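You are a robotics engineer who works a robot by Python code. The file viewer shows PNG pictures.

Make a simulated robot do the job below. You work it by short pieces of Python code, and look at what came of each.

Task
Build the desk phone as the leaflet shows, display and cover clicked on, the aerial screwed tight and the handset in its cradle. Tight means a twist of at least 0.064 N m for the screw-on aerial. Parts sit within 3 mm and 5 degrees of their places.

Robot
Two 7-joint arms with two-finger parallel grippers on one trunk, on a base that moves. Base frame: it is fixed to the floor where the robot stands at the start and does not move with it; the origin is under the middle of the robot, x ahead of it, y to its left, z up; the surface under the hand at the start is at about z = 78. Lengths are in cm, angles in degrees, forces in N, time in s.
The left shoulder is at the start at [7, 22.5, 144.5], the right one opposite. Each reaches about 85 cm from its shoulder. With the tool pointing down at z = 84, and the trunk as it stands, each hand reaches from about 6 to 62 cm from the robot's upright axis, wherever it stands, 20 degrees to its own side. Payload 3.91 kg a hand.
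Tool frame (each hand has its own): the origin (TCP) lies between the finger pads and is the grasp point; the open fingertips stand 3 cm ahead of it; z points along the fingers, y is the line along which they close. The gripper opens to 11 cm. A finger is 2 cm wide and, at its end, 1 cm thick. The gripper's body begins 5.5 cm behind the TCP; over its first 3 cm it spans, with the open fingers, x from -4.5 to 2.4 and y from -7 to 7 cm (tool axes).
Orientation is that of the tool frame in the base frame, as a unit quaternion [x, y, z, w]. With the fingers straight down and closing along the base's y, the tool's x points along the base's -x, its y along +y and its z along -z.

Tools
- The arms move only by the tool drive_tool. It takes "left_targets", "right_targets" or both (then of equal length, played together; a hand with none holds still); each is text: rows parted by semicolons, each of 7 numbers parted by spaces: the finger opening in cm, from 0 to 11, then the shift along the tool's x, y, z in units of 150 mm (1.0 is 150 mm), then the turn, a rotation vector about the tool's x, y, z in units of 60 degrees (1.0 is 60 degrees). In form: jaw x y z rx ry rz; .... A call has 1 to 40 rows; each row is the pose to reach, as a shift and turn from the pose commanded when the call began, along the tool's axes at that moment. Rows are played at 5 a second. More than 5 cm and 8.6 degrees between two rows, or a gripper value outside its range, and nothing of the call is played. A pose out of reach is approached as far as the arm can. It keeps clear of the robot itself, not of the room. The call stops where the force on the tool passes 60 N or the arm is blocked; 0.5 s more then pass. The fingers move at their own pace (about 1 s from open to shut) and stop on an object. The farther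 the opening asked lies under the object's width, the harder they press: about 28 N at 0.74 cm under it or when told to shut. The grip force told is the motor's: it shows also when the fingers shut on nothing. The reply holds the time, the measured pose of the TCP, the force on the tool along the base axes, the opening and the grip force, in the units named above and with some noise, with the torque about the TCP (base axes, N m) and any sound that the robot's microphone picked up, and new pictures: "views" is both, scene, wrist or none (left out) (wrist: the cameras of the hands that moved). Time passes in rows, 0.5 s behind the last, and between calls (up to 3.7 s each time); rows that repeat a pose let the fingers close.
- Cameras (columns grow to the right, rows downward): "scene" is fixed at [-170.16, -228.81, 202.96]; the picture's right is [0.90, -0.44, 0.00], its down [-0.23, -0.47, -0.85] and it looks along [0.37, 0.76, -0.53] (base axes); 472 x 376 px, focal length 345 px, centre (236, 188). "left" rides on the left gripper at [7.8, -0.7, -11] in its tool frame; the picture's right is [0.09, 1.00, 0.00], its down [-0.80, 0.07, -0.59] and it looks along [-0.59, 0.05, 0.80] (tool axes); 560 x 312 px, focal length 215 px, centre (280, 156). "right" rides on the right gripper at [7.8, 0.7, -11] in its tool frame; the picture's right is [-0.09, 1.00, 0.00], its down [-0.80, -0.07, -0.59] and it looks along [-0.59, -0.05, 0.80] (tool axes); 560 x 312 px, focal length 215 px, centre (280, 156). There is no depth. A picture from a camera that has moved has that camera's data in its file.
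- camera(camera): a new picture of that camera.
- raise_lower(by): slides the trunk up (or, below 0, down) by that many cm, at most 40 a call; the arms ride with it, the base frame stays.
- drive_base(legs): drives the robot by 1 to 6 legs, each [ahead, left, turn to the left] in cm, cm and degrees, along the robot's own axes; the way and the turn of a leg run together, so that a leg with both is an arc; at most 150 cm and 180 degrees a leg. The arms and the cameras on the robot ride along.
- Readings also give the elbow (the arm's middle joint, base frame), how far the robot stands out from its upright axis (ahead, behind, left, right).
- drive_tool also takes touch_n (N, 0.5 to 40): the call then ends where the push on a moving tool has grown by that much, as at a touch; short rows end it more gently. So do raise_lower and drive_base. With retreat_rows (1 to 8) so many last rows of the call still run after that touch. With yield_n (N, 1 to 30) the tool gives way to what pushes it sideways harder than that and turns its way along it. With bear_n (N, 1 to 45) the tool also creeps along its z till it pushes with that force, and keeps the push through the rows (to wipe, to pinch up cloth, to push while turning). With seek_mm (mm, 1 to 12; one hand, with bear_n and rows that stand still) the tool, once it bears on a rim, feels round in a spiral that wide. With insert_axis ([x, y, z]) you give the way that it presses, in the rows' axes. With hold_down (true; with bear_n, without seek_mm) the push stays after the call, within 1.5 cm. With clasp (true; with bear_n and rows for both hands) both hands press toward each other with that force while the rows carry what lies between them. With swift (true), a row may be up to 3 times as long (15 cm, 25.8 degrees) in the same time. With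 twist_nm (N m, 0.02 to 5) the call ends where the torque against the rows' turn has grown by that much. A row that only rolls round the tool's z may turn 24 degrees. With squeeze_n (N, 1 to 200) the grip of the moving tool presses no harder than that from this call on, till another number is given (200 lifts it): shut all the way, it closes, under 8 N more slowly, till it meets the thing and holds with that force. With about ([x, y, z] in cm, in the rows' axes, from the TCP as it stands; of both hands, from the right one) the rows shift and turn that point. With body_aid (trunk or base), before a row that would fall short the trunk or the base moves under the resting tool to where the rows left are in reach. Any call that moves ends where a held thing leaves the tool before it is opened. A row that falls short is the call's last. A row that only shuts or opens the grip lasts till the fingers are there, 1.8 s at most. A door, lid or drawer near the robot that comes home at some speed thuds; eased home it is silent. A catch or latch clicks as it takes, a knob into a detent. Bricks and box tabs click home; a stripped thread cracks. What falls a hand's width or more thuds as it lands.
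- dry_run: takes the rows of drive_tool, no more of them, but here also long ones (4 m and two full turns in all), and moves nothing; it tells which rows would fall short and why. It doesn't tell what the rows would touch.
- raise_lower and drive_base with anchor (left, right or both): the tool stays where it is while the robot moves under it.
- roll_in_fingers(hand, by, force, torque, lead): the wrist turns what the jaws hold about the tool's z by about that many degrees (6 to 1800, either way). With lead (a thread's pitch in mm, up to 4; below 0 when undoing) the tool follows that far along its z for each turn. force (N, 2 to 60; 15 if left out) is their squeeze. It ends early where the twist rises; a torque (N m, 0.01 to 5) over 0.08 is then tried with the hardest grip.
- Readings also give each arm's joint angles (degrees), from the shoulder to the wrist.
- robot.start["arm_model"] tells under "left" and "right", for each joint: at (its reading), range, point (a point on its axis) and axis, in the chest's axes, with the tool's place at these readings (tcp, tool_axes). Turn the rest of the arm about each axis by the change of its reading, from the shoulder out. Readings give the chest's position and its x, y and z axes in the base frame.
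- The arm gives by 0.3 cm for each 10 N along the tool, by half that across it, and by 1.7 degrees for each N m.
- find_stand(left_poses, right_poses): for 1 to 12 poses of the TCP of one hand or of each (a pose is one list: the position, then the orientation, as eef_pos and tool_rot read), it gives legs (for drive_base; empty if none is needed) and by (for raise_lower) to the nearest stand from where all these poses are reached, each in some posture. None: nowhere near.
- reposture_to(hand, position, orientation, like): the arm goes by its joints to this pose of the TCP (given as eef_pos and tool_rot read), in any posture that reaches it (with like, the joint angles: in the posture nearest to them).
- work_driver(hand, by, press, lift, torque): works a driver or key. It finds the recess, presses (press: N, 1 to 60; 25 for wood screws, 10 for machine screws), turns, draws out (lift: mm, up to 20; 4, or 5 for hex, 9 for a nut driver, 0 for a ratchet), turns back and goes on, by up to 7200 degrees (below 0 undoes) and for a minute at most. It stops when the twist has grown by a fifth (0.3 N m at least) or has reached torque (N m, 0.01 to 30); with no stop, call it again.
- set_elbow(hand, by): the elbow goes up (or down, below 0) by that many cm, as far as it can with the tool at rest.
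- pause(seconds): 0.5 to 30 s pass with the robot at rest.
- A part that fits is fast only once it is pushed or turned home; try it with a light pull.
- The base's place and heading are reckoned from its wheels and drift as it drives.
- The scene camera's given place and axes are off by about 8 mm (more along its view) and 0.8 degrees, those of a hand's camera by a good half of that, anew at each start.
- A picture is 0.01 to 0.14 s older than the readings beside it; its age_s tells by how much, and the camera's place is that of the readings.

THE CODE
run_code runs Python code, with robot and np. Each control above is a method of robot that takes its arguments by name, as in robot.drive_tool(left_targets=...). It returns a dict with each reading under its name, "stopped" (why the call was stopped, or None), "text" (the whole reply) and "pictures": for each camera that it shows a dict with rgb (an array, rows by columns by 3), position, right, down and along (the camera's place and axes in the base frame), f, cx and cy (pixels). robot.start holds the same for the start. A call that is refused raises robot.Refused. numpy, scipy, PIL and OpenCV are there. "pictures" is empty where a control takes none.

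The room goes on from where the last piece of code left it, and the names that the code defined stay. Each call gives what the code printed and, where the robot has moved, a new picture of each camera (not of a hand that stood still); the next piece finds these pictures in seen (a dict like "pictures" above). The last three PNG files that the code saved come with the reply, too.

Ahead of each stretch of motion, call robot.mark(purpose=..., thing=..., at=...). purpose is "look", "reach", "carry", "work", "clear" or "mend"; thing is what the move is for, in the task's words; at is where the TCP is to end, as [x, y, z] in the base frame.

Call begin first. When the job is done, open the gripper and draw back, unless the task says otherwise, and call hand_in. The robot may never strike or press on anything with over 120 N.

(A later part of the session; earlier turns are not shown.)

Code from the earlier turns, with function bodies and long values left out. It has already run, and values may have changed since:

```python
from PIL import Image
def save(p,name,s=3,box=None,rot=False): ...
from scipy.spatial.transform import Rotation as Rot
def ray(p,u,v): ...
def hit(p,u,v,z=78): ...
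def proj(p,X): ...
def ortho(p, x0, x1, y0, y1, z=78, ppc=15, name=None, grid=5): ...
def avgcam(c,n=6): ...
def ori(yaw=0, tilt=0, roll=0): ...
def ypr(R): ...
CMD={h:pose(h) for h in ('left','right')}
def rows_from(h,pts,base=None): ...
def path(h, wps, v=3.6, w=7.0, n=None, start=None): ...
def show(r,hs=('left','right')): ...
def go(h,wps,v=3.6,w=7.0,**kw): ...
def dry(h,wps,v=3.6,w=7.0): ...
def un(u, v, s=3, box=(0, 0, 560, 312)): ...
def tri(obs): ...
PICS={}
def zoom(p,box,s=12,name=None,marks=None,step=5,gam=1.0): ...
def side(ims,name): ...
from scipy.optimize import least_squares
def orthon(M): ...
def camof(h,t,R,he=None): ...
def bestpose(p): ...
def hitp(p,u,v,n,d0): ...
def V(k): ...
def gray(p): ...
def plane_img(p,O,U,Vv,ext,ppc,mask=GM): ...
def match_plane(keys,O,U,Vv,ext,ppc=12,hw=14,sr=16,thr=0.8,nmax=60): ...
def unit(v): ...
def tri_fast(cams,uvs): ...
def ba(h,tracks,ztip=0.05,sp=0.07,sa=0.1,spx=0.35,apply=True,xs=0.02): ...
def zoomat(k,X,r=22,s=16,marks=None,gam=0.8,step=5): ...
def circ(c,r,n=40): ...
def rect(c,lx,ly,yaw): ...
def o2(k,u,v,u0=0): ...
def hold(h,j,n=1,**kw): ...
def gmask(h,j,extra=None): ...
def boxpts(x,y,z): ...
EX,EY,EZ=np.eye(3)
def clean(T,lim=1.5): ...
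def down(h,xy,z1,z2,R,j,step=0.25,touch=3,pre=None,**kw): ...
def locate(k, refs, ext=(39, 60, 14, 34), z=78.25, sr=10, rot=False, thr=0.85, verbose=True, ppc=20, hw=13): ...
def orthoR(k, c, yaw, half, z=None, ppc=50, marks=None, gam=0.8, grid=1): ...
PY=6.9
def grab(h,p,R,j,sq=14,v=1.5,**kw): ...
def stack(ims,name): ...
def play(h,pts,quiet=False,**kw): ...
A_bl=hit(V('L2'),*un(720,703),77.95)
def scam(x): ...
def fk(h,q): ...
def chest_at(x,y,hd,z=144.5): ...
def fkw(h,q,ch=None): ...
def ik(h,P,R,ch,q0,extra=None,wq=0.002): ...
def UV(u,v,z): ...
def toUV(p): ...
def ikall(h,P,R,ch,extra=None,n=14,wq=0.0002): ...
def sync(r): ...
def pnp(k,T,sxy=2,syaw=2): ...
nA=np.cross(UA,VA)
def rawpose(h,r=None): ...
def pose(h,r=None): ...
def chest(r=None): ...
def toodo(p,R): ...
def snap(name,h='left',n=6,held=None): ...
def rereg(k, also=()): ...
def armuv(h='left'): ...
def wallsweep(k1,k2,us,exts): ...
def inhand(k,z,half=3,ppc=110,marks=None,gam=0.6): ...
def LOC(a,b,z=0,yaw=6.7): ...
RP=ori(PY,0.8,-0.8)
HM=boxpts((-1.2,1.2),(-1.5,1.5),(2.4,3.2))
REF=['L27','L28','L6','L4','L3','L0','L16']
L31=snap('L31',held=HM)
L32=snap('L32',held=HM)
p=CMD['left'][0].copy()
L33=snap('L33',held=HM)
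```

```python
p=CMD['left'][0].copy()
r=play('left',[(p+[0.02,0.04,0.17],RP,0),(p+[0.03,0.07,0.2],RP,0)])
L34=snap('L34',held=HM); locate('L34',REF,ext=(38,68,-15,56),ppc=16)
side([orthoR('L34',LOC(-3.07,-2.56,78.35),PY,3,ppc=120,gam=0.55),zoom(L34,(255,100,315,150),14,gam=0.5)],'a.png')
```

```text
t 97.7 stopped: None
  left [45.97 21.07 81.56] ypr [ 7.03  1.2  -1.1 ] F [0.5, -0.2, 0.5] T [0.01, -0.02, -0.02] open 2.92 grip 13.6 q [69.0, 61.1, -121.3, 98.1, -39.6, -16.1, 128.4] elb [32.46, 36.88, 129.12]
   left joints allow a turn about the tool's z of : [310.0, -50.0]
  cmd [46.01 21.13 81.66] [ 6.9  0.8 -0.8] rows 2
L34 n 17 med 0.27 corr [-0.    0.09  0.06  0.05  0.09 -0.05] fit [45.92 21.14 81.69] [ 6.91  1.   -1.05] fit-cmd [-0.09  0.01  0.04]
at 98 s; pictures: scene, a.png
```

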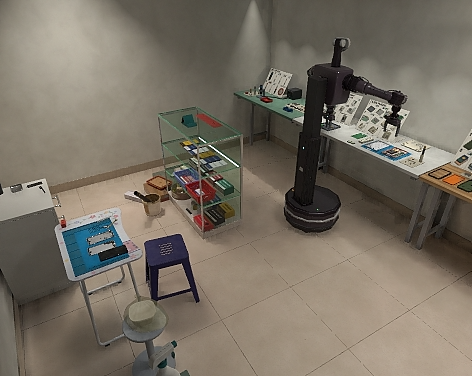

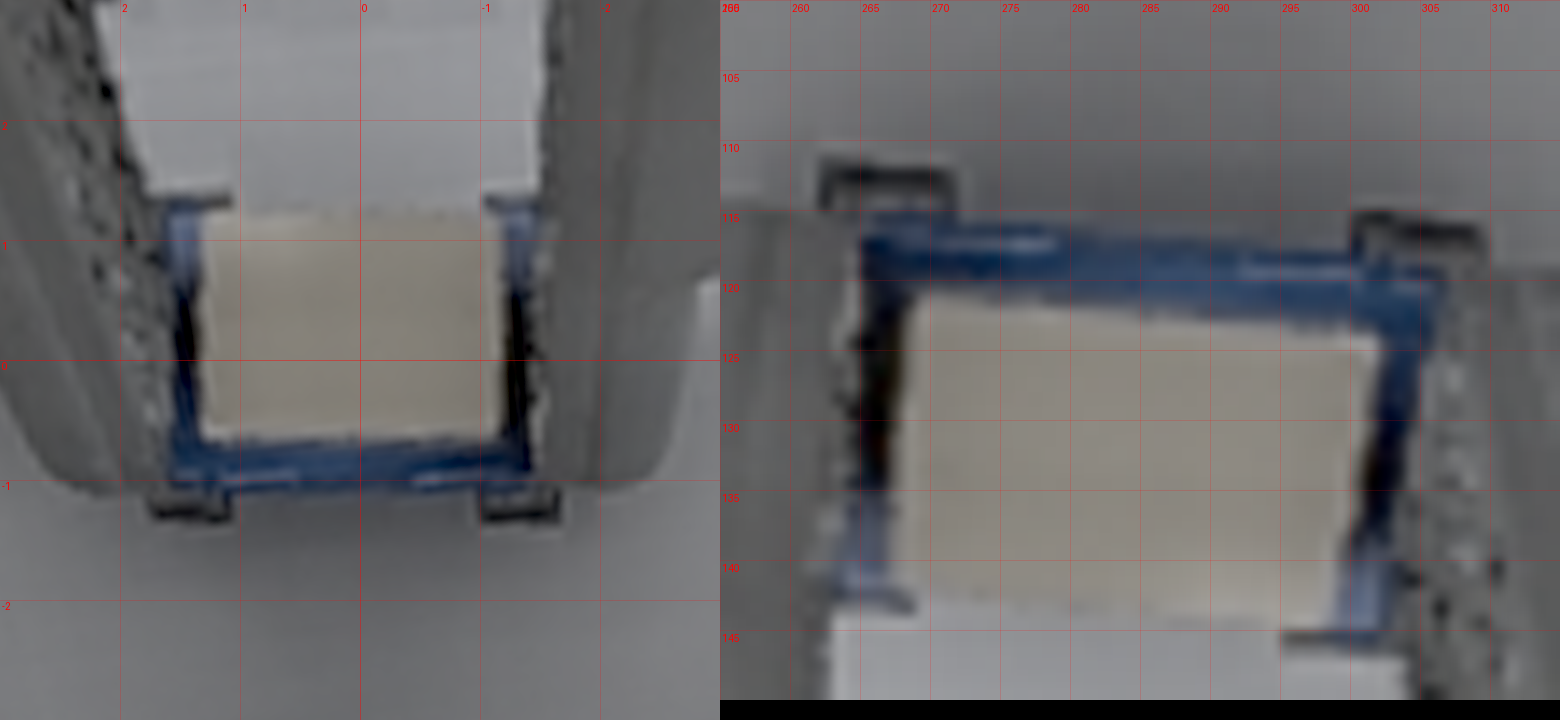

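```python
p=CMD['left'][0].copy()
r=play('left',[(p+[0.05,0.0,0.0],RP,0)])
L35=snap('L35',held=HM); t,R=locate('L35',REF,ext=(38,68,-15,56),ppc=16)
ims=[orthoR('L35',LOC(-3.07,-2.56,78.35),PY,3,ppc=120,gam=0.55)]
if 45.945<t[0]<46.03 and 21.10<t[1]<21.18:
    robot.mark(purpose='clear',thing='radio module',at=[46,21,85])
    r=hold('left',4.0)
    L36=snap('L36',held=HM); t,R=locate('L36',REF,ext=(38,68,-15,56),ppc=16)
    ims.append(orthoR('L36',LOC(-3.07,-2.56,78.35),PY,3,ppc=120,gam=0.55))
side(ims,'a.png')
```

```text
t 98.2 stopped: None
  left [46.   21.18 81.58] ypr [ 7.03  0.97 -1.09] F [-0.7, 0.5, 0.7] T [0.02, 0.03, -0.02] open 2.92 grip 13.4 q [68.9, 60.9, -121.3, 97.8, -39.7, -15.9, 128.4] elb [32.47, 36.54, 128.93]
   left joints allow a turn about the tool's z of : [310.0, -50.0]
  cmd [46.06 21.13 81.66] [ 6.9  0.8 -0.8] rows 1
L35 n 14 med 0.24 corr [ 0.07  0.    0.06  0.05  0.05 -0.06] fit [46.   21.13 81.67] [ 6.96  0.9  -1.02] fit-cmd [-0.06 -0.01  0.02]
t 99.0 stopped: None
  left [46.02 21.22 81.62] ypr [ 7.02  0.86 -1.08] F [0.1, -1.0, 0.1] T [0.0, -0.02, 0.01] open 4.0 grip 0.1 q [69.0, 60.9, -121.2, 97.8, -39.8, -15.9, 128.4] elb [32.47, 36.54, 128.93]
   left_mean force : [-0.06, -0.08, 0.23]
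   right_mean force : [0.0, -0.03, 0.25]
   left joints allow a turn about the tool's z of : [310.0, -50.0]
  cmd [46.06 21.13 81.66] [ 6.9  0.8 -0.8] rows 1
L36 n 17 med 0.2 corr [ 0.07  0.01  0.06  0.05  0.05 -0.08] fit [46.01 21.17 81.72] [ 6.94  0.81 -1.02] fit-cmd [-0.05  0.04  0.06]
at 99 s; pictures: scene, left, a.png
```

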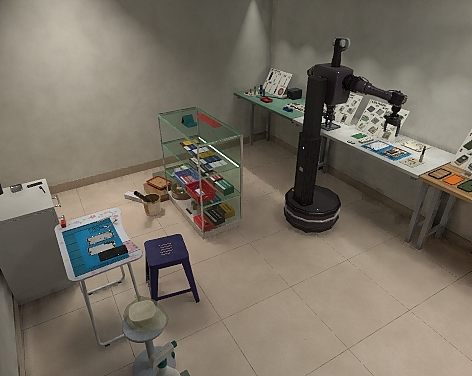

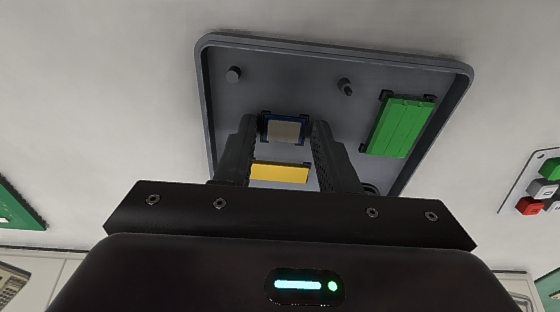

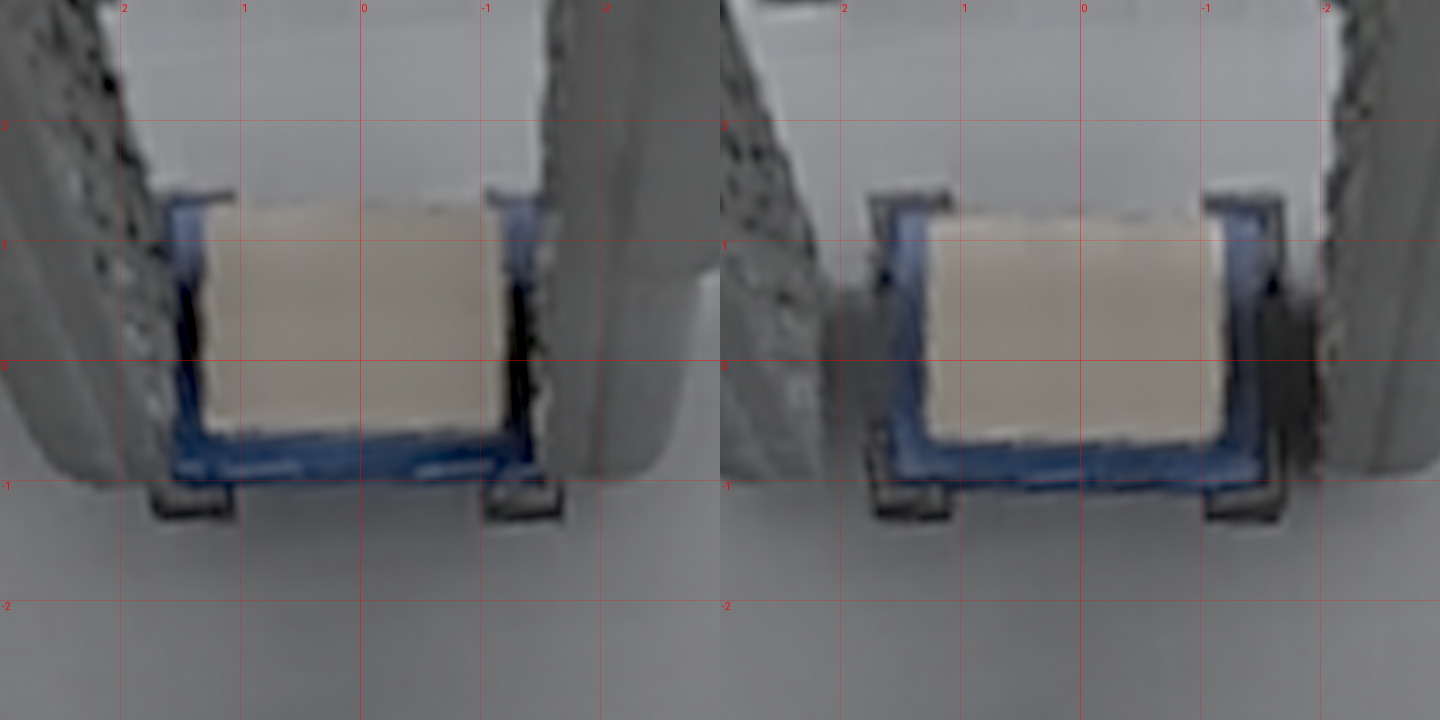

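```python
p1=LOC(-6.8,1.13); p2=LOC(1.63,-6.03)
def pinm(c,zf=78.22,zp=79.12,zt=79.8): return [circ([c[0],c[1],zf],0.4),circ([c[0],c[1],zp],0.4),circ([c[0],c[1],zp],0.2),circ([c[0],c[1],zt],0.2)]
row1=[zoomat(k,p1+[0,0,79],14,14,marks=pinm(p1),gam=0.55) for k in('L4','L17','L28','L3')]
row2=[zoomat(k,p2+[0,0,79],14,14,marks=pinm(p2),gam=0.55) for k in('L4','L17','L6','L7')]
side(row1,'t1.png'); side(row2,'t2.png'); stack([Image.open('t1.png'),Image.open('t2.png')],'a.png')
import os; os.remove('t1.png'); os.remove('t2.png')
side([orthoR(k,LOC(0,-7.7,79.4),PY,(5,2.5),ppc=62,gam=0.6,grid=0.5) for k in('L4','L28','L7','L16','L3')],'b.png')
for k in('L4','L28','L7','L16','L3'): print(k,Rot.from_euler('z',-PY,degrees=True).apply(V(k)['position']-LOC(0,-7.7,79.4)))
```

```text
L4 [-11.32  -8.68  13.31]
L28 [-11.05   4.32  13.34]
L7 [-3.76 12.22 13.58]
L16 [-0.01 13.   14.77]
L3 [-12.71  -8.29  22.49]
at 99 s; pictures: a.png, b.png
```

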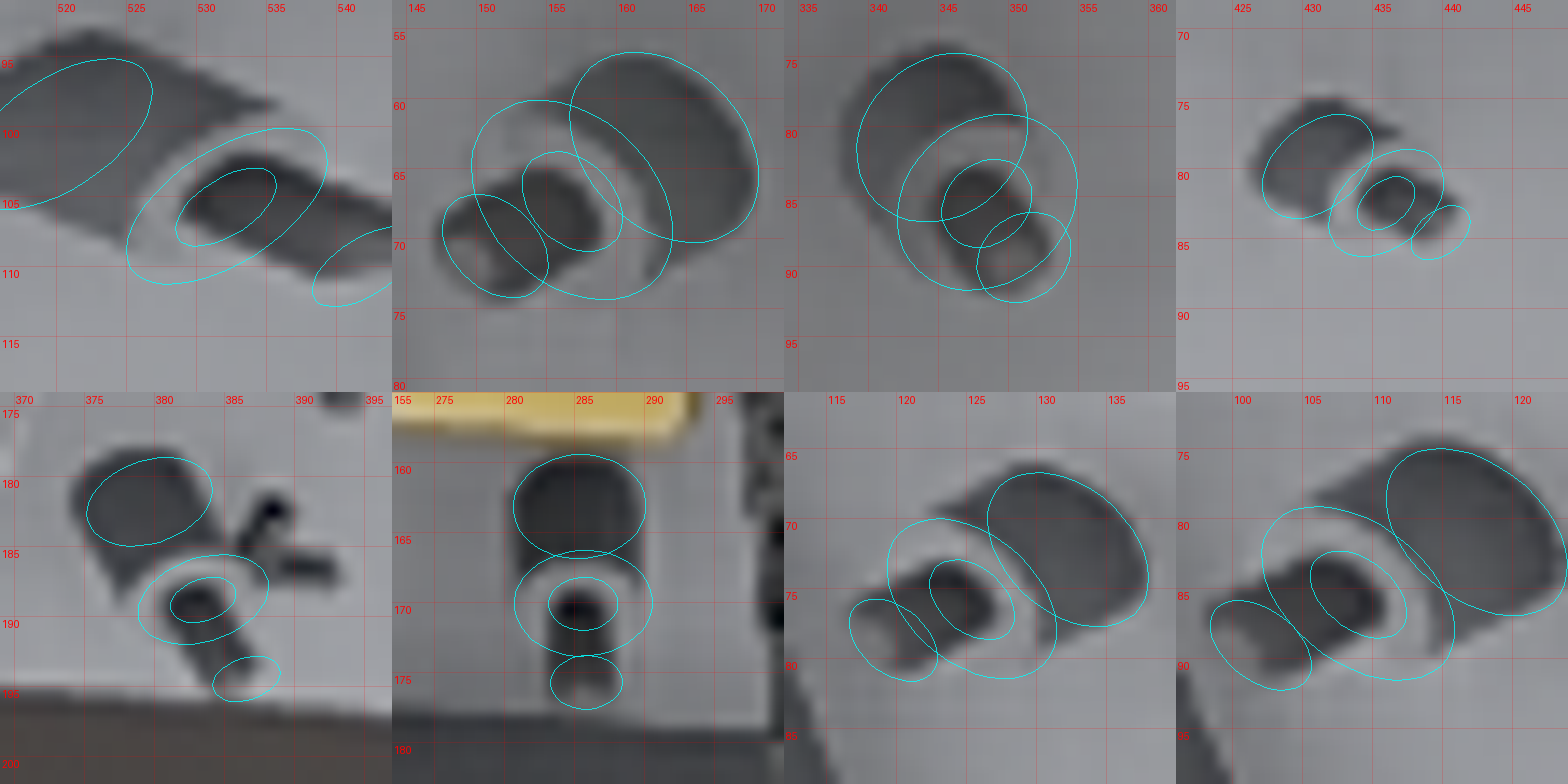

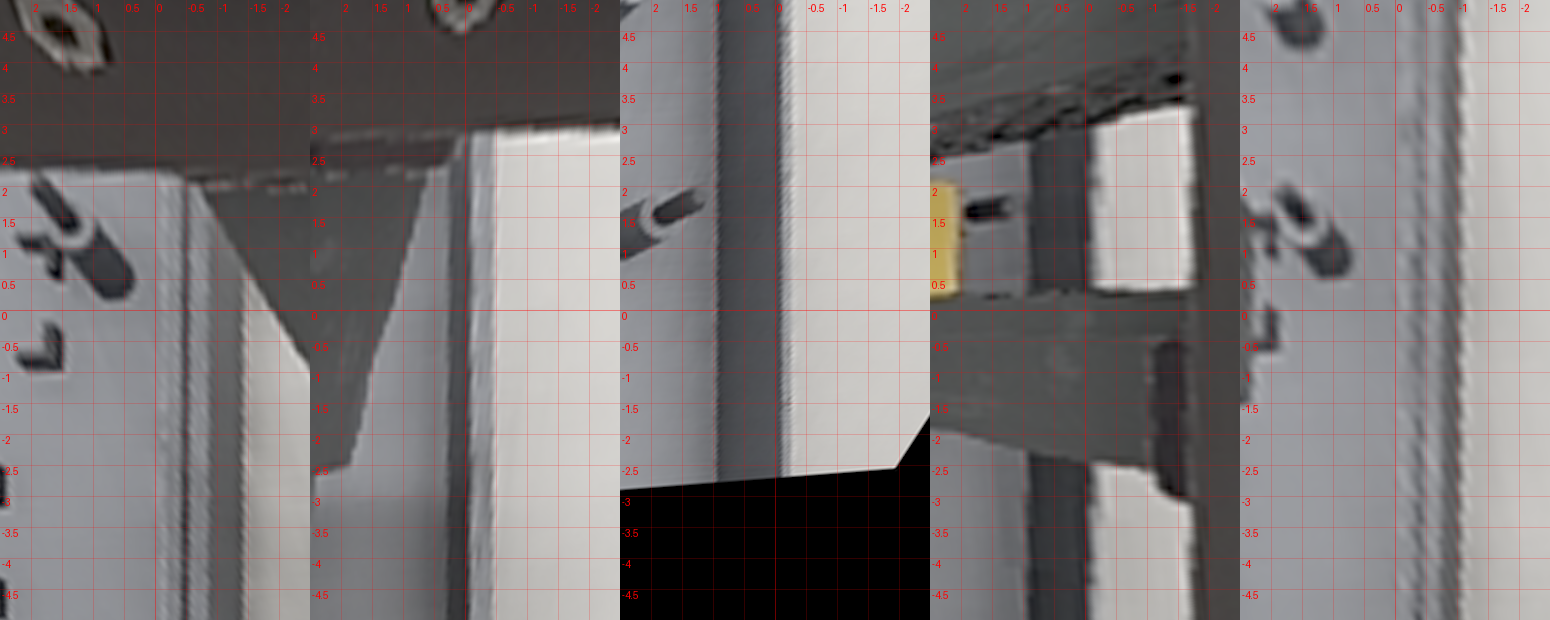

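```python
PB=np.array([59.4,-7.6,0])+Rot.from_euler('z',7,degrees=True).apply([-0.28,-0.1,0]); print(PB)
RB=ori(6.8)
robot.mark(purpose='reach',thing='circuit board',at=[PB[0],PB[1],81.25])
wps=[((46.1,21.0,85),RP,4.5),((50,12,88),RB,7),((58.3,-6,87),RB,10.3),(PB+[0,0,83.5],RB,10.3)]
d=dry('left',wps)
if 'every row' in d['text']:
    r=go('left',wps)
    L37=snap('L37'); print(bestpose(L37)[0]); locate('L37',['L4','L3','L2','L20'],ext=(50,68,-25,-1),z=78.43)
    orthoR('L37',PB+[0,0,78.43],6.8,(8.5,6.5),ppc=65,marks=[rect(PB+[0,0,78.43],13.85,8.8,6.8)]).save('a.png')
    zoom(L37,(200,10,360,50),10,gam=0.6).save('b.png')
```

```text
[59.13 -7.73  0.  ]
13 rows: every row is in reach
t 102.8 stopped: None
  left [59.09 -7.92 83.54] ypr [ 6.79  0.22 -0.13] F [0.5, 0.2, 0.4] T [-0.02, 0.02, 0.02] open 10.34 grip 0.1 q [68.7, 7.7, -109.8, 62.8, -60.1, -9.3, 152.3] elb [45.76, 13.84, 124.14]
   left joints allow a turn about the tool's z of : [350.0, -150.0]
  cmd [59.13 -7.73 83.5 ] [ 6.8 -0.   0. ] rows 13
[59.07 -7.89 83.6 ]
L37 n 19 med 0.71 corr [-0.07 -0.    0.05 -0.01 -0.   -0.06] fit [59.   -7.89 83.65] [ 6.68  0.2  -0.12] fit-cmd [-0.14 -0.15  0.15]
at 103 s; pictures: scene, left, a.png, b.png
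```

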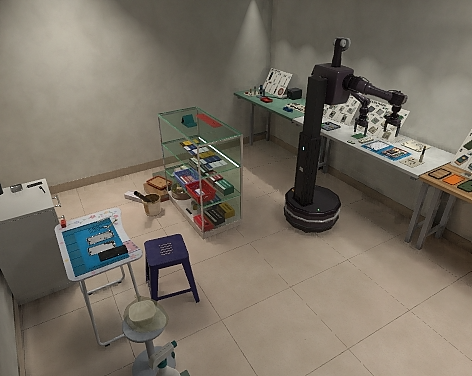

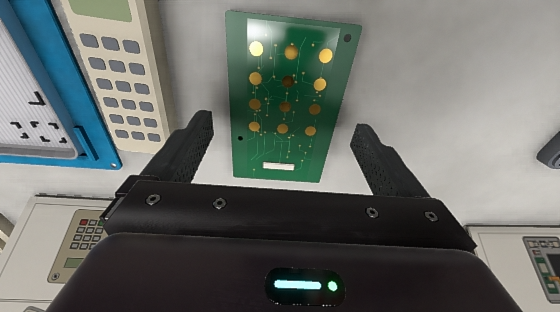

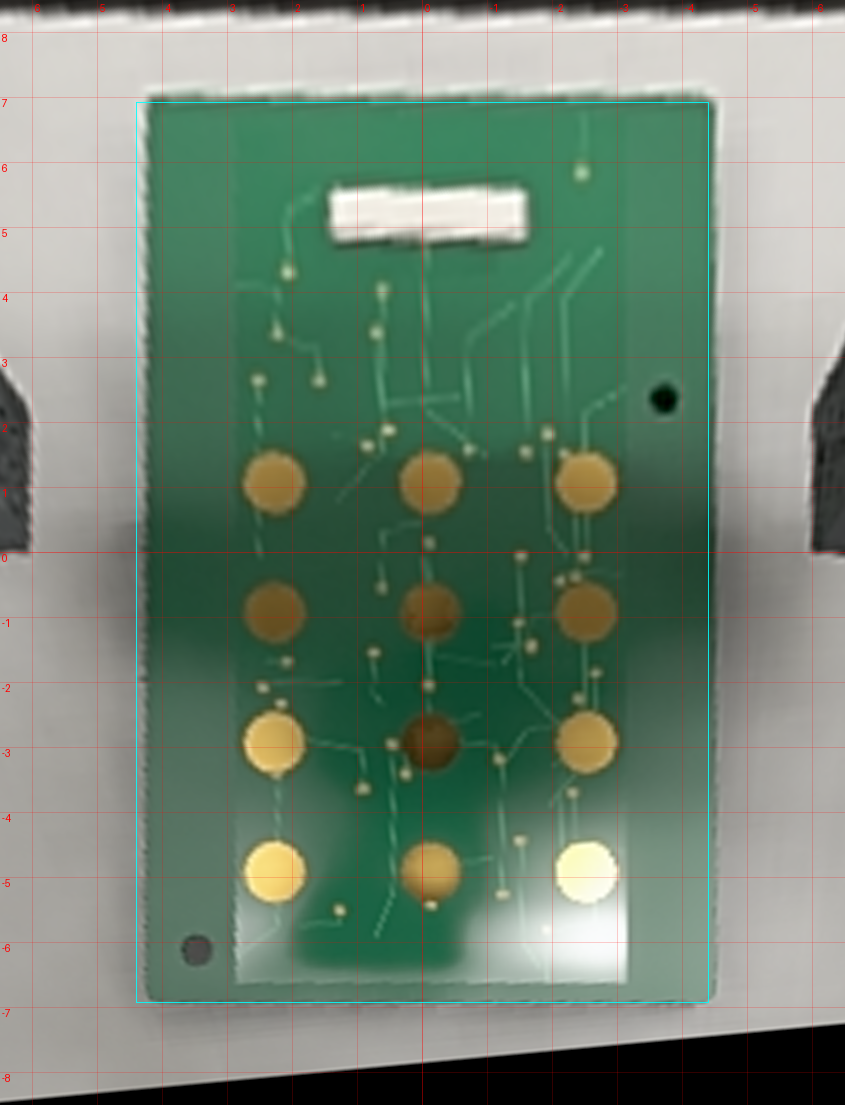

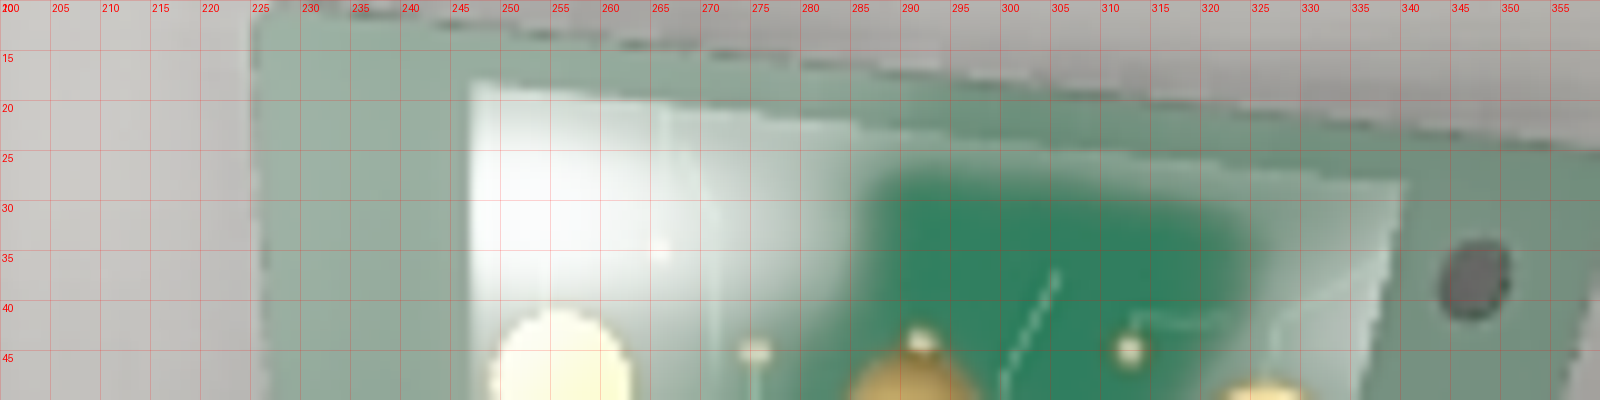

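```python
p=CMD['left'][0]+[0.15,0.05,0]; p[2]=81.2
r=grab('left',p,RB,9.8,sq=16)
L38=snap('L38'); print(bestpose(L38)[0])
HB=boxpts((-7.1,7.1),(-4.5,4.5),(2.6,3.1))
if 8.4<r['left_opening']<9.0:
    C=LOC(-0.63,-2.45); print(C)
    robot.mark(purpose='carry',thing='circuit board',at=[C[0],C[1],82.4])
    r=go('left',[(p+[-0.1,0.5,4.3],RB,0),(C+[1,-3,86.2],RB,0),(C+[0,0,83.9],ori(PY),0)],v=2.8)
    L39=snap('L39',held=HB); print(bestpose(L39)[0]); locate('L39',REF+['L36','L20'],ext=(38,68,-25,56),ppc=16)
    inhand('L39',2.72,half=(8,6),ppc=70).save('a.png'); save(L39,'b.png',3,rot=True)
```

```text
t 105.4 stopped: None
  left [59.37 -7.76 81.27] ypr [6.67 0.01 0.23] F [1.1, -0.8, -0.6] T [-0.02, 0.01, -0.02] open 8.72 grip 16.6 q [66.1, 5.4, -110.7, 57.0, -58.1, -8.6, 149.5] elb [45.15, 12.55, 123.11]
   left_mean force : [0.04, -0.06, -0.02]
   right_mean force : [0.09, 0.11, -0.02]
   left joints allow a turn about the tool's z of : [350.0, -150.0]
  cmd [59.28 -7.68 81.2 ] [ 6.8 -0.   0. ] rows 6
[59.33 -7.76 81.29]
[48.66 21.49  0.  ]
t 109.3 stopped: None
  left [48.64 21.44 83.88] ypr [6.67 0.01 0.11] F [0.0, -0.4, 0.3] T [0.01, 0.01, 0.04] open 8.72 grip 16.3 q [72.9, 59.6, -119.8, 96.6, -46.1, -13.5, 129.9] elb [33.41, 36.21, 130.15]
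   left joints allow a turn about the tool's z of : [310.0, -50.0]
  cmd [48.66 21.49 83.9 ] [ 6.9 -0.   0. ] rows 15
[48.57 21.42 83.94]
L39 n 11 med 0.15 corr [ 0.05  0.01  0.05  0.01 -0.01 -0.01] fit [48.62 21.43 83.99] [6.63 0.04 0.12] fit-cmd [-0.04 -0.07  0.09]
at 109 s; pictures: scene, left, a.png, b.png
```

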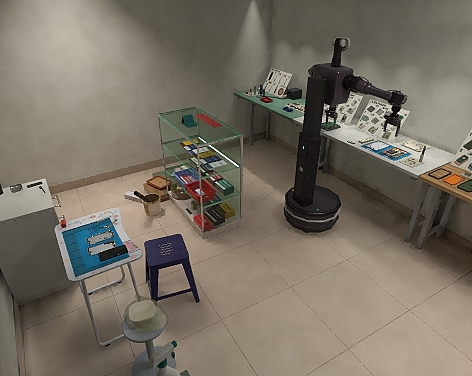

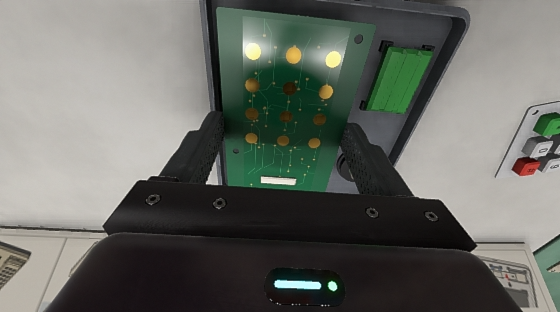

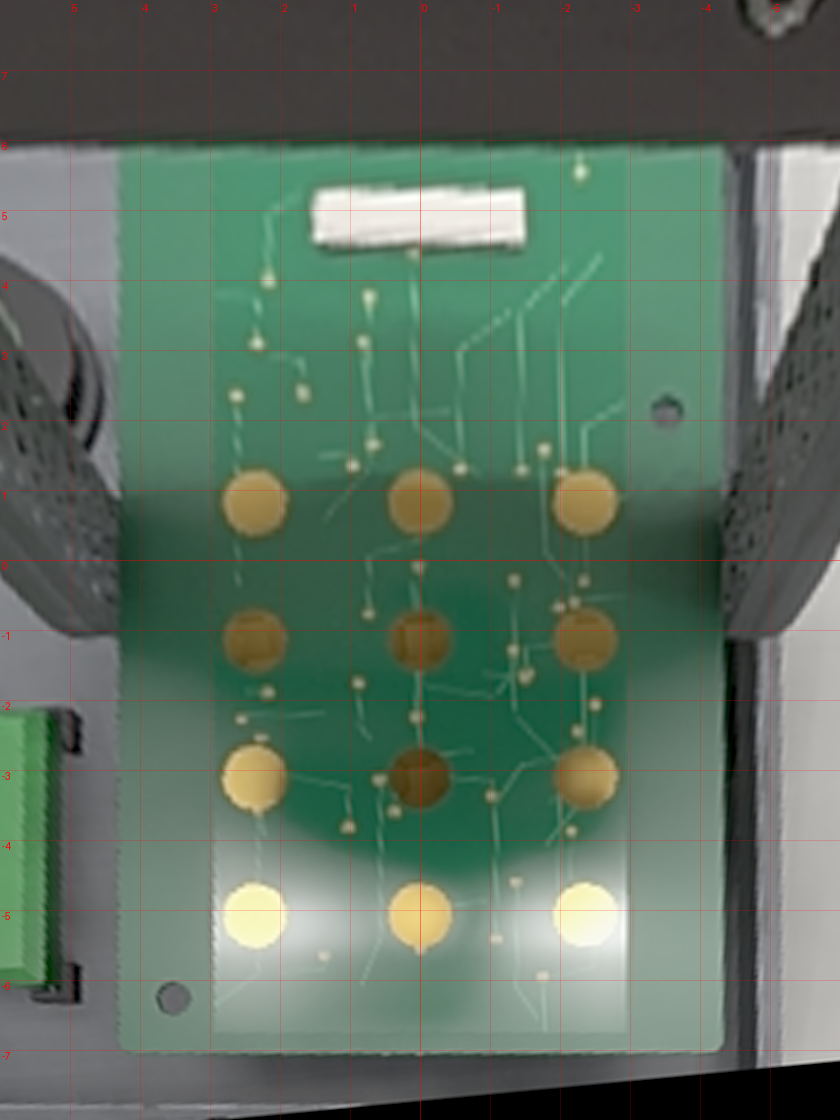

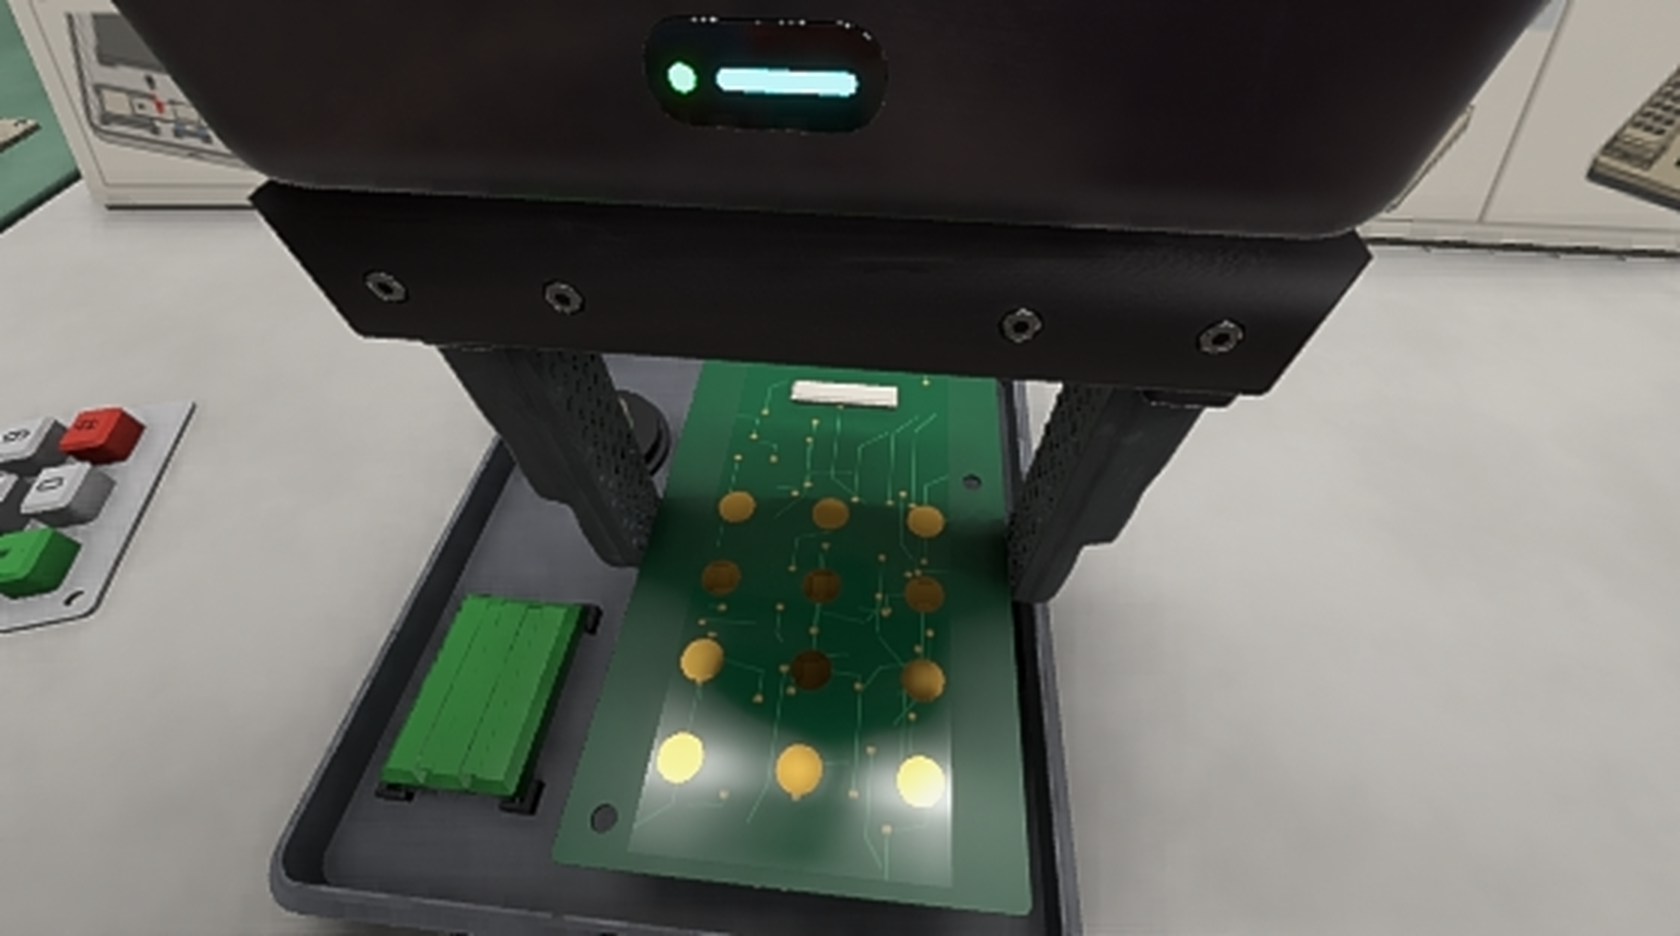

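```python
RB2=CMD['left'][1]
p=CMD['left'][0]+[0.04,0.03,0]
r=play('left',[((p[0],p[1],z),RB2,0) for z in (83.5,83.15,82.95)])
REF2=REF+['L36','L20']
def boardlook(k):
    snap(k,held=HB); locate(k,REF2,ext=(38,68,-25,56),ppc=16)
    side([zoom(PICS[k],(348,29,370,51),30,gam=0.6,step=2),zoom(PICS[k],(225,140,247,162),30,gam=0.6,step=2)],'a.png')
    t,R=PICS[k]['fit']; print('holes',t+R.apply([6.238,3.575,2.9]),t+R.apply([-2.26,-3.561,2.9]),'pins',LOC(-6.83,1.09),LOC(1.62,-6.03))
    print('pin px',proj(V(k),[LOC(-6.83,1.09,79.8),LOC(1.62,-6.03,79.8)]))
boardlook('L40')
```

```text
t 110.4 stopped: None
  left [48.75 21.46 82.96] ypr [6.67 0.01 0.11] F [-0.4, 0.4, -0.6] T [-0.02, -0.01, 0.0] open 8.72 grip 16.8 q [71.5, 58.4, -119.7, 94.7, -44.8, -13.2, 129.4] elb [33.73, 35.93, 129.53]
   left joints allow a turn about the tool's z of : [310.0, -50.0]
  cmd [48.7  21.52 82.95] [ 6.9 -0.   0. ] rows 3
L40 n 7 med 1.31 corr [ 0.05 -0.02  0.05 -0.    0.01  0.  ] fit [48.75 21.42 83.02] [6.63 0.02 0.1 ] fit-cmd [ 0.05 -0.1   0.07]
holes [42.14 24.26 80.12] [51.41 18.15 80.11] pins [42.09 24.29  0.  ] [51.31 18.2   0.  ]
pin px [[357.66  37.63]
 [237.39 148.36]]
at 110 s; pictures: scene, left, a.png
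```

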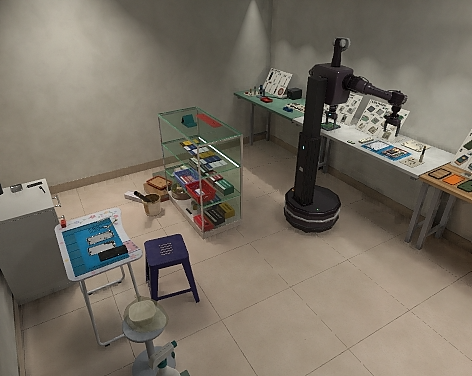

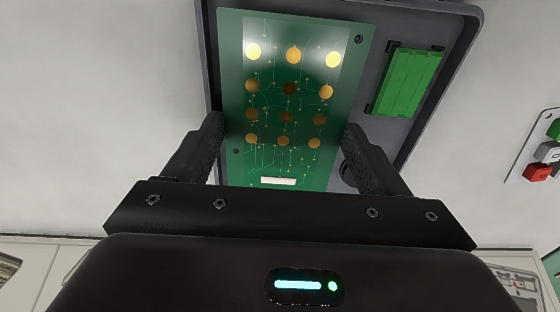

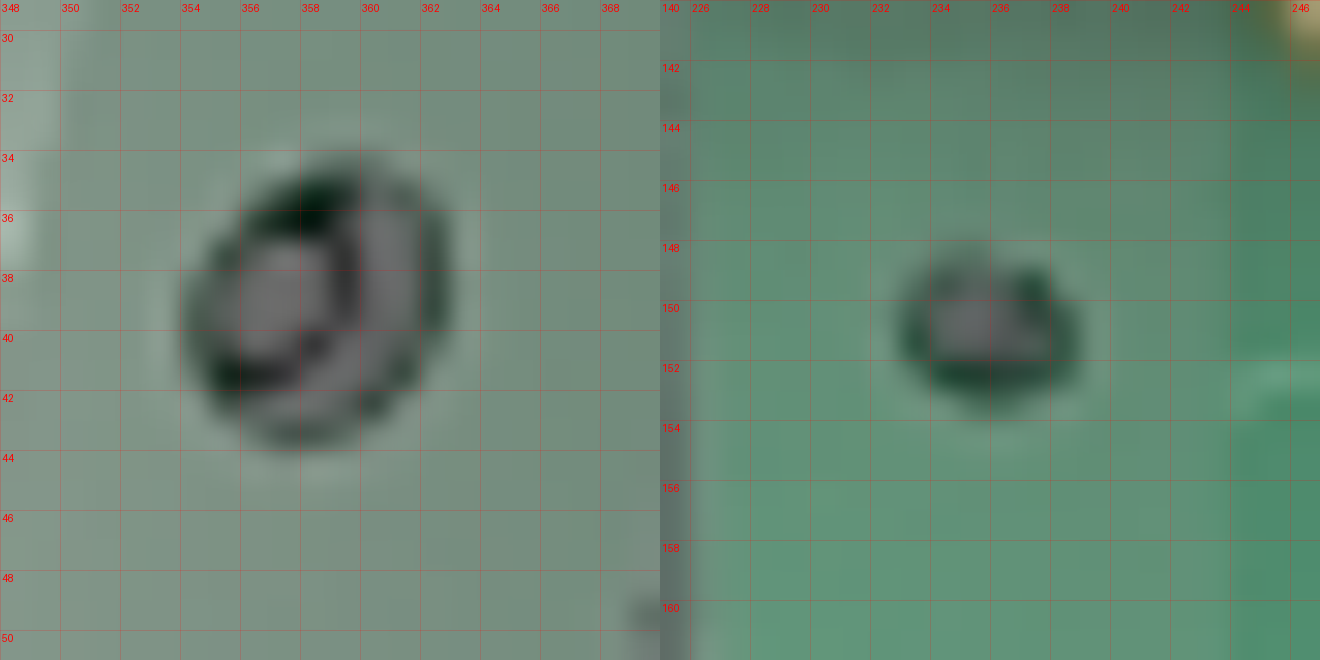

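```python
p=CMD['left'][0]
r=down('left',p[:2],82.85,81.9,RB2,0,step=0.1,touch=2)
boardlook('L41')
```

```text
t 112.0 stopped: stopped in row 6 (left hand): the force on the tool changed by as much as was asked; the commanded pose now lies on the row's line, as far along as the tool got
  left [48.8  21.55 82.63] ypr [6.67 0.01 0.11] F [0.2, -0.3, -1.0] T [0.0, 0.01, -0.01] open 8.72 grip 16.5 q [70.9, 58.1, -119.7, 94.0, -44.3, -13.1, 129.1] elb [33.86, 35.65, 129.27]
   left joints allow a turn about the tool's z of : [310.0, -50.0]
   stopped in row 6 (left hand) : the force on the tool changed by as much as was asked; the commanded pose now lies on the row's line, as far along as the tool got
  cmd [48.7  21.52 82.63] [ 6.9 -0.   0. ] rows 10
L41 n 6 med 1.17 corr [ 0.09 -0.05  0.   -0.   -0.   -0.01] fit [48.77 21.46 82.6 ] [ 6.63 -0.01  0.11] fit-cmd [ 0.07 -0.06 -0.03]
holes [42.16 24.3  79.71] [51.43 18.19 79.69] pins [42.09 24.29  0.  ] [51.31 18.2   0.  ]
pin px [[359.34  38.12]
 [236.07 151.07]]
at 112 s; pictures: scene, left, a.png
```

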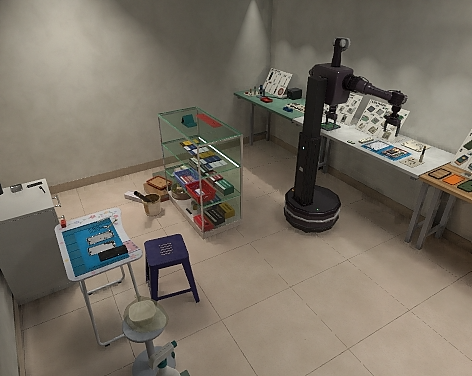

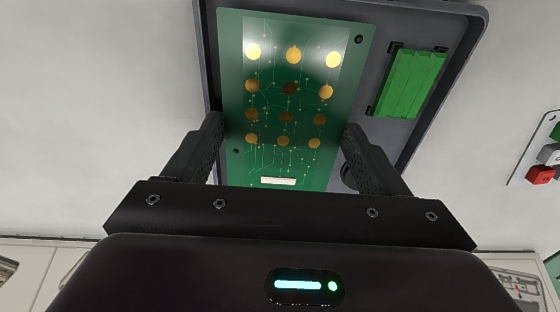

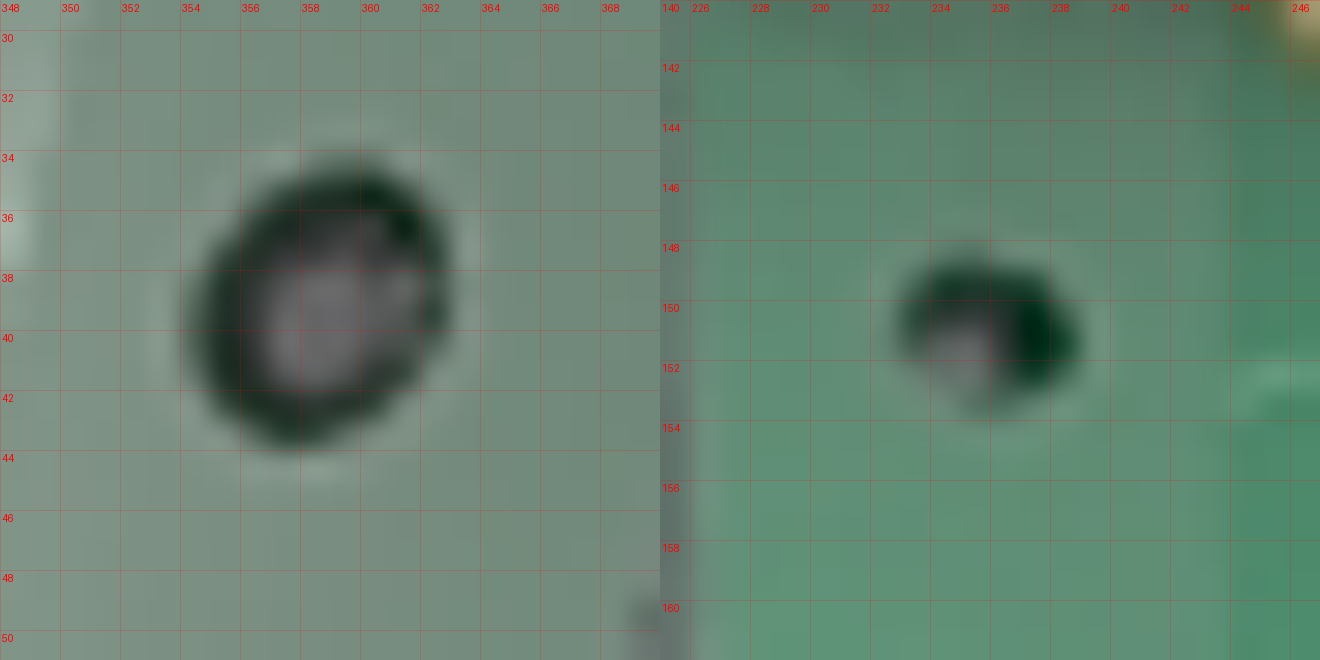

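```python
robot.mark(purpose='clear',thing='circuit board',at=[48.7,21.5,86])
p=CMD['left'][0]
r=play('left',[(p,RB2,9.6)])
L42=snap('L42'); print(bestpose(L42)[0]); L42['fit']=(L41['fit'][0]+[-0.08,0,0.03],L41['fit'][1])
orthoR('L42',LOC(-0.6,-2.47,79.28),6.6,(8,6),ppc=65,gam=0.7,marks=[circ(LOC(-6.83,1.09,79.28),0.23),circ(LOC(1.62,-6.03,79.28),0.23),rect(LOC(-0.62,-2.47,79.28),13.9,8.76,6.6)]).save('a.png')
side([orthoR(k,(42.4,-15.5,78.4),14,(3,4.5),ppc=85) for k in('L3','R0')],'b.png')
side([zoomat('L2',hitp(V('L2'),*un(828,455),nA,nA@A_bl),20,18).rotate(180),zoomat('L1',hitp(V('L1'),*un(675,860),nA,nA@A_bl),22,16).rotate(180)],'c.png')
```

```text
t 113.1 stopped: None
  left [48.71 21.4  82.63] ypr [ 6.67 -0.    0.  ] F [-0.6, -0.4, 1.3] T [-0.06, -0.01, -0.01] open 9.64 grip 0.1 q [70.8, 58.2, -119.7, 94.1, -44.2, -13.0, 129.1] elb [33.85, 35.56, 129.29]
   left_mean force : [0.55, -0.02, 1.17]
   right_mean force : [-0.02, -0.02, 0.11]
   left joints allow a turn about the tool's z of : [310.0, -50.0]
  cmd [48.7  21.52 82.63] [ 6.9 -0.   0. ] rows 1
[48.6  21.41 82.62]
Traceback (most recent call last):
  File "code58", line 5, in <module>
    L42=snap('L42'); print(bestpose(L42)[0]); L42['fit']=(L41['fit'][0]+[-0.08,0,0.03],L41['fit'][1])
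                                                          ^^^
NameError: name 'L41' is not defined
at 113 s; pictures: scene, left
```

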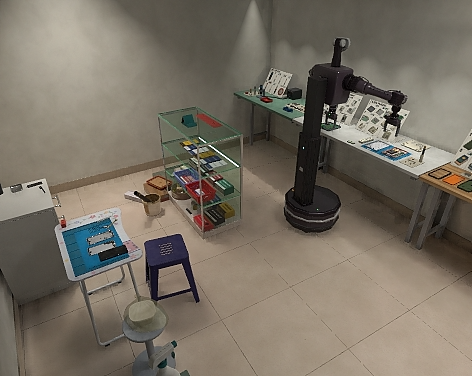

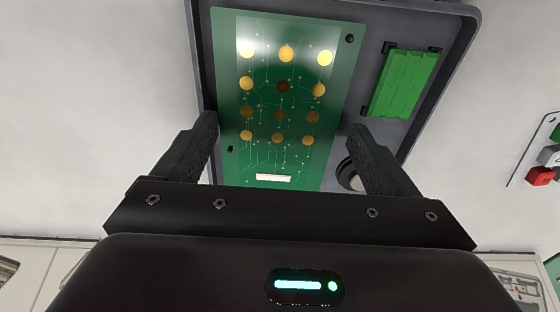

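```python
PADS=np.array([(a,b,0) for a in(-5.0,-3.0,-1.0,1.0) for b in(2.39,0,-2.39)])   # board frame, origin at board centre
def findpads(k,c,yaw,z):
    R=Rot.from_euler('z',yaw,degrees=True); out=[]
    for P in PADS:
        X=np.array([c[0],c[1],z])+R.apply(P)
        for it in range(3):
            im,ok,W=plane_img(V(k),X,EX,EY,(-0.85,0.85,-0.85,0.85),30,PICS[k]['mask'])
            g=np.log(im[...,0].clip(3)/im[...,1].clip(3)); rr=np.linalg.norm(W-X,axis=2)
            if it<2: m=(g>(np.percentile(g,90)+np.percentile(g,30))/2)&(rr<0.85)
            else:
                g=im.mean(2); a=np.median(g[rr<0.3]); b=np.median(g[(rr>0.62)&(rr<0.75)])
                if abs(a-b)>18: m=(((g-b)/(a-b))>0.5)&(rr<0.58)
            X=W[m].mean(0)
        out.append(proj(V(k),X) if ok[rr<0.6].min()>0 else None)
    return out
def fitboard(ks,c,yaw,z,free_z=True,tilt=False):
    obs=[(k,P,uv) for k in ks for P,uv in zip(PADS,findpads(k,c,yaw,z)) if uv is not None]
    cams={k:V(k) for k in ks}
    def res(x):
        R=Rot.from_euler('ZYX',x[3:6],degrees=True)
        return np.r_[np.ravel([proj(cams[k],x[:3]+R.apply(P))-uv for k,P,uv in obs]),(x[2]-z)*(0.01 if free_z else 100),x[4:6]*(0.01 if tilt else 100)]
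    s=least_squares(res,[c[0],c[1],z,yaw,0,0],loss='soft_l1',f_scale=0.3); print('board',ks,len(obs),s.x,'rms',np.sqrt(np.mean(s.fun**2)).round(2)); return s.x
c=LOC(-0.6,-2.85)
x=fitboard(['L42'],c,6.6,79.3,tilt=True)
fitboard(['L37'],(59.2,-7.84),6.8,78.43,tilt=True)
orthoR('L42',x[:3],x[3],(9,8),ppc=55,gam=0.7,marks=[rect(x[:3],13.9,8.76,x[3])]).save('a.png')
side([orthoR(k,(42.4,-15.5,78.4),14,(3,4.5),ppc=85) for k in('L3','R0')],'b.png')
side([zoomat('L2',hitp(V('L2'),*un(828,455),nA,nA@A_bl),20,18,step=0).rotate(180),zoomat('L1',hitp(V('L1'),*un(675,860),nA,nA@A_bl),22,16,step=0).rotate(180)],'c.png')
```

```text
board ['L42'] 12 [48.57 20.99 79.45  6.23 -0.04 -1.28] rms 0.45
board ['L37'] 12 [59.19 -7.85 78.53  6.93  0.24 -0.27] rms 0.95
at 113 s; pictures: a.png, b.png, c.png
```

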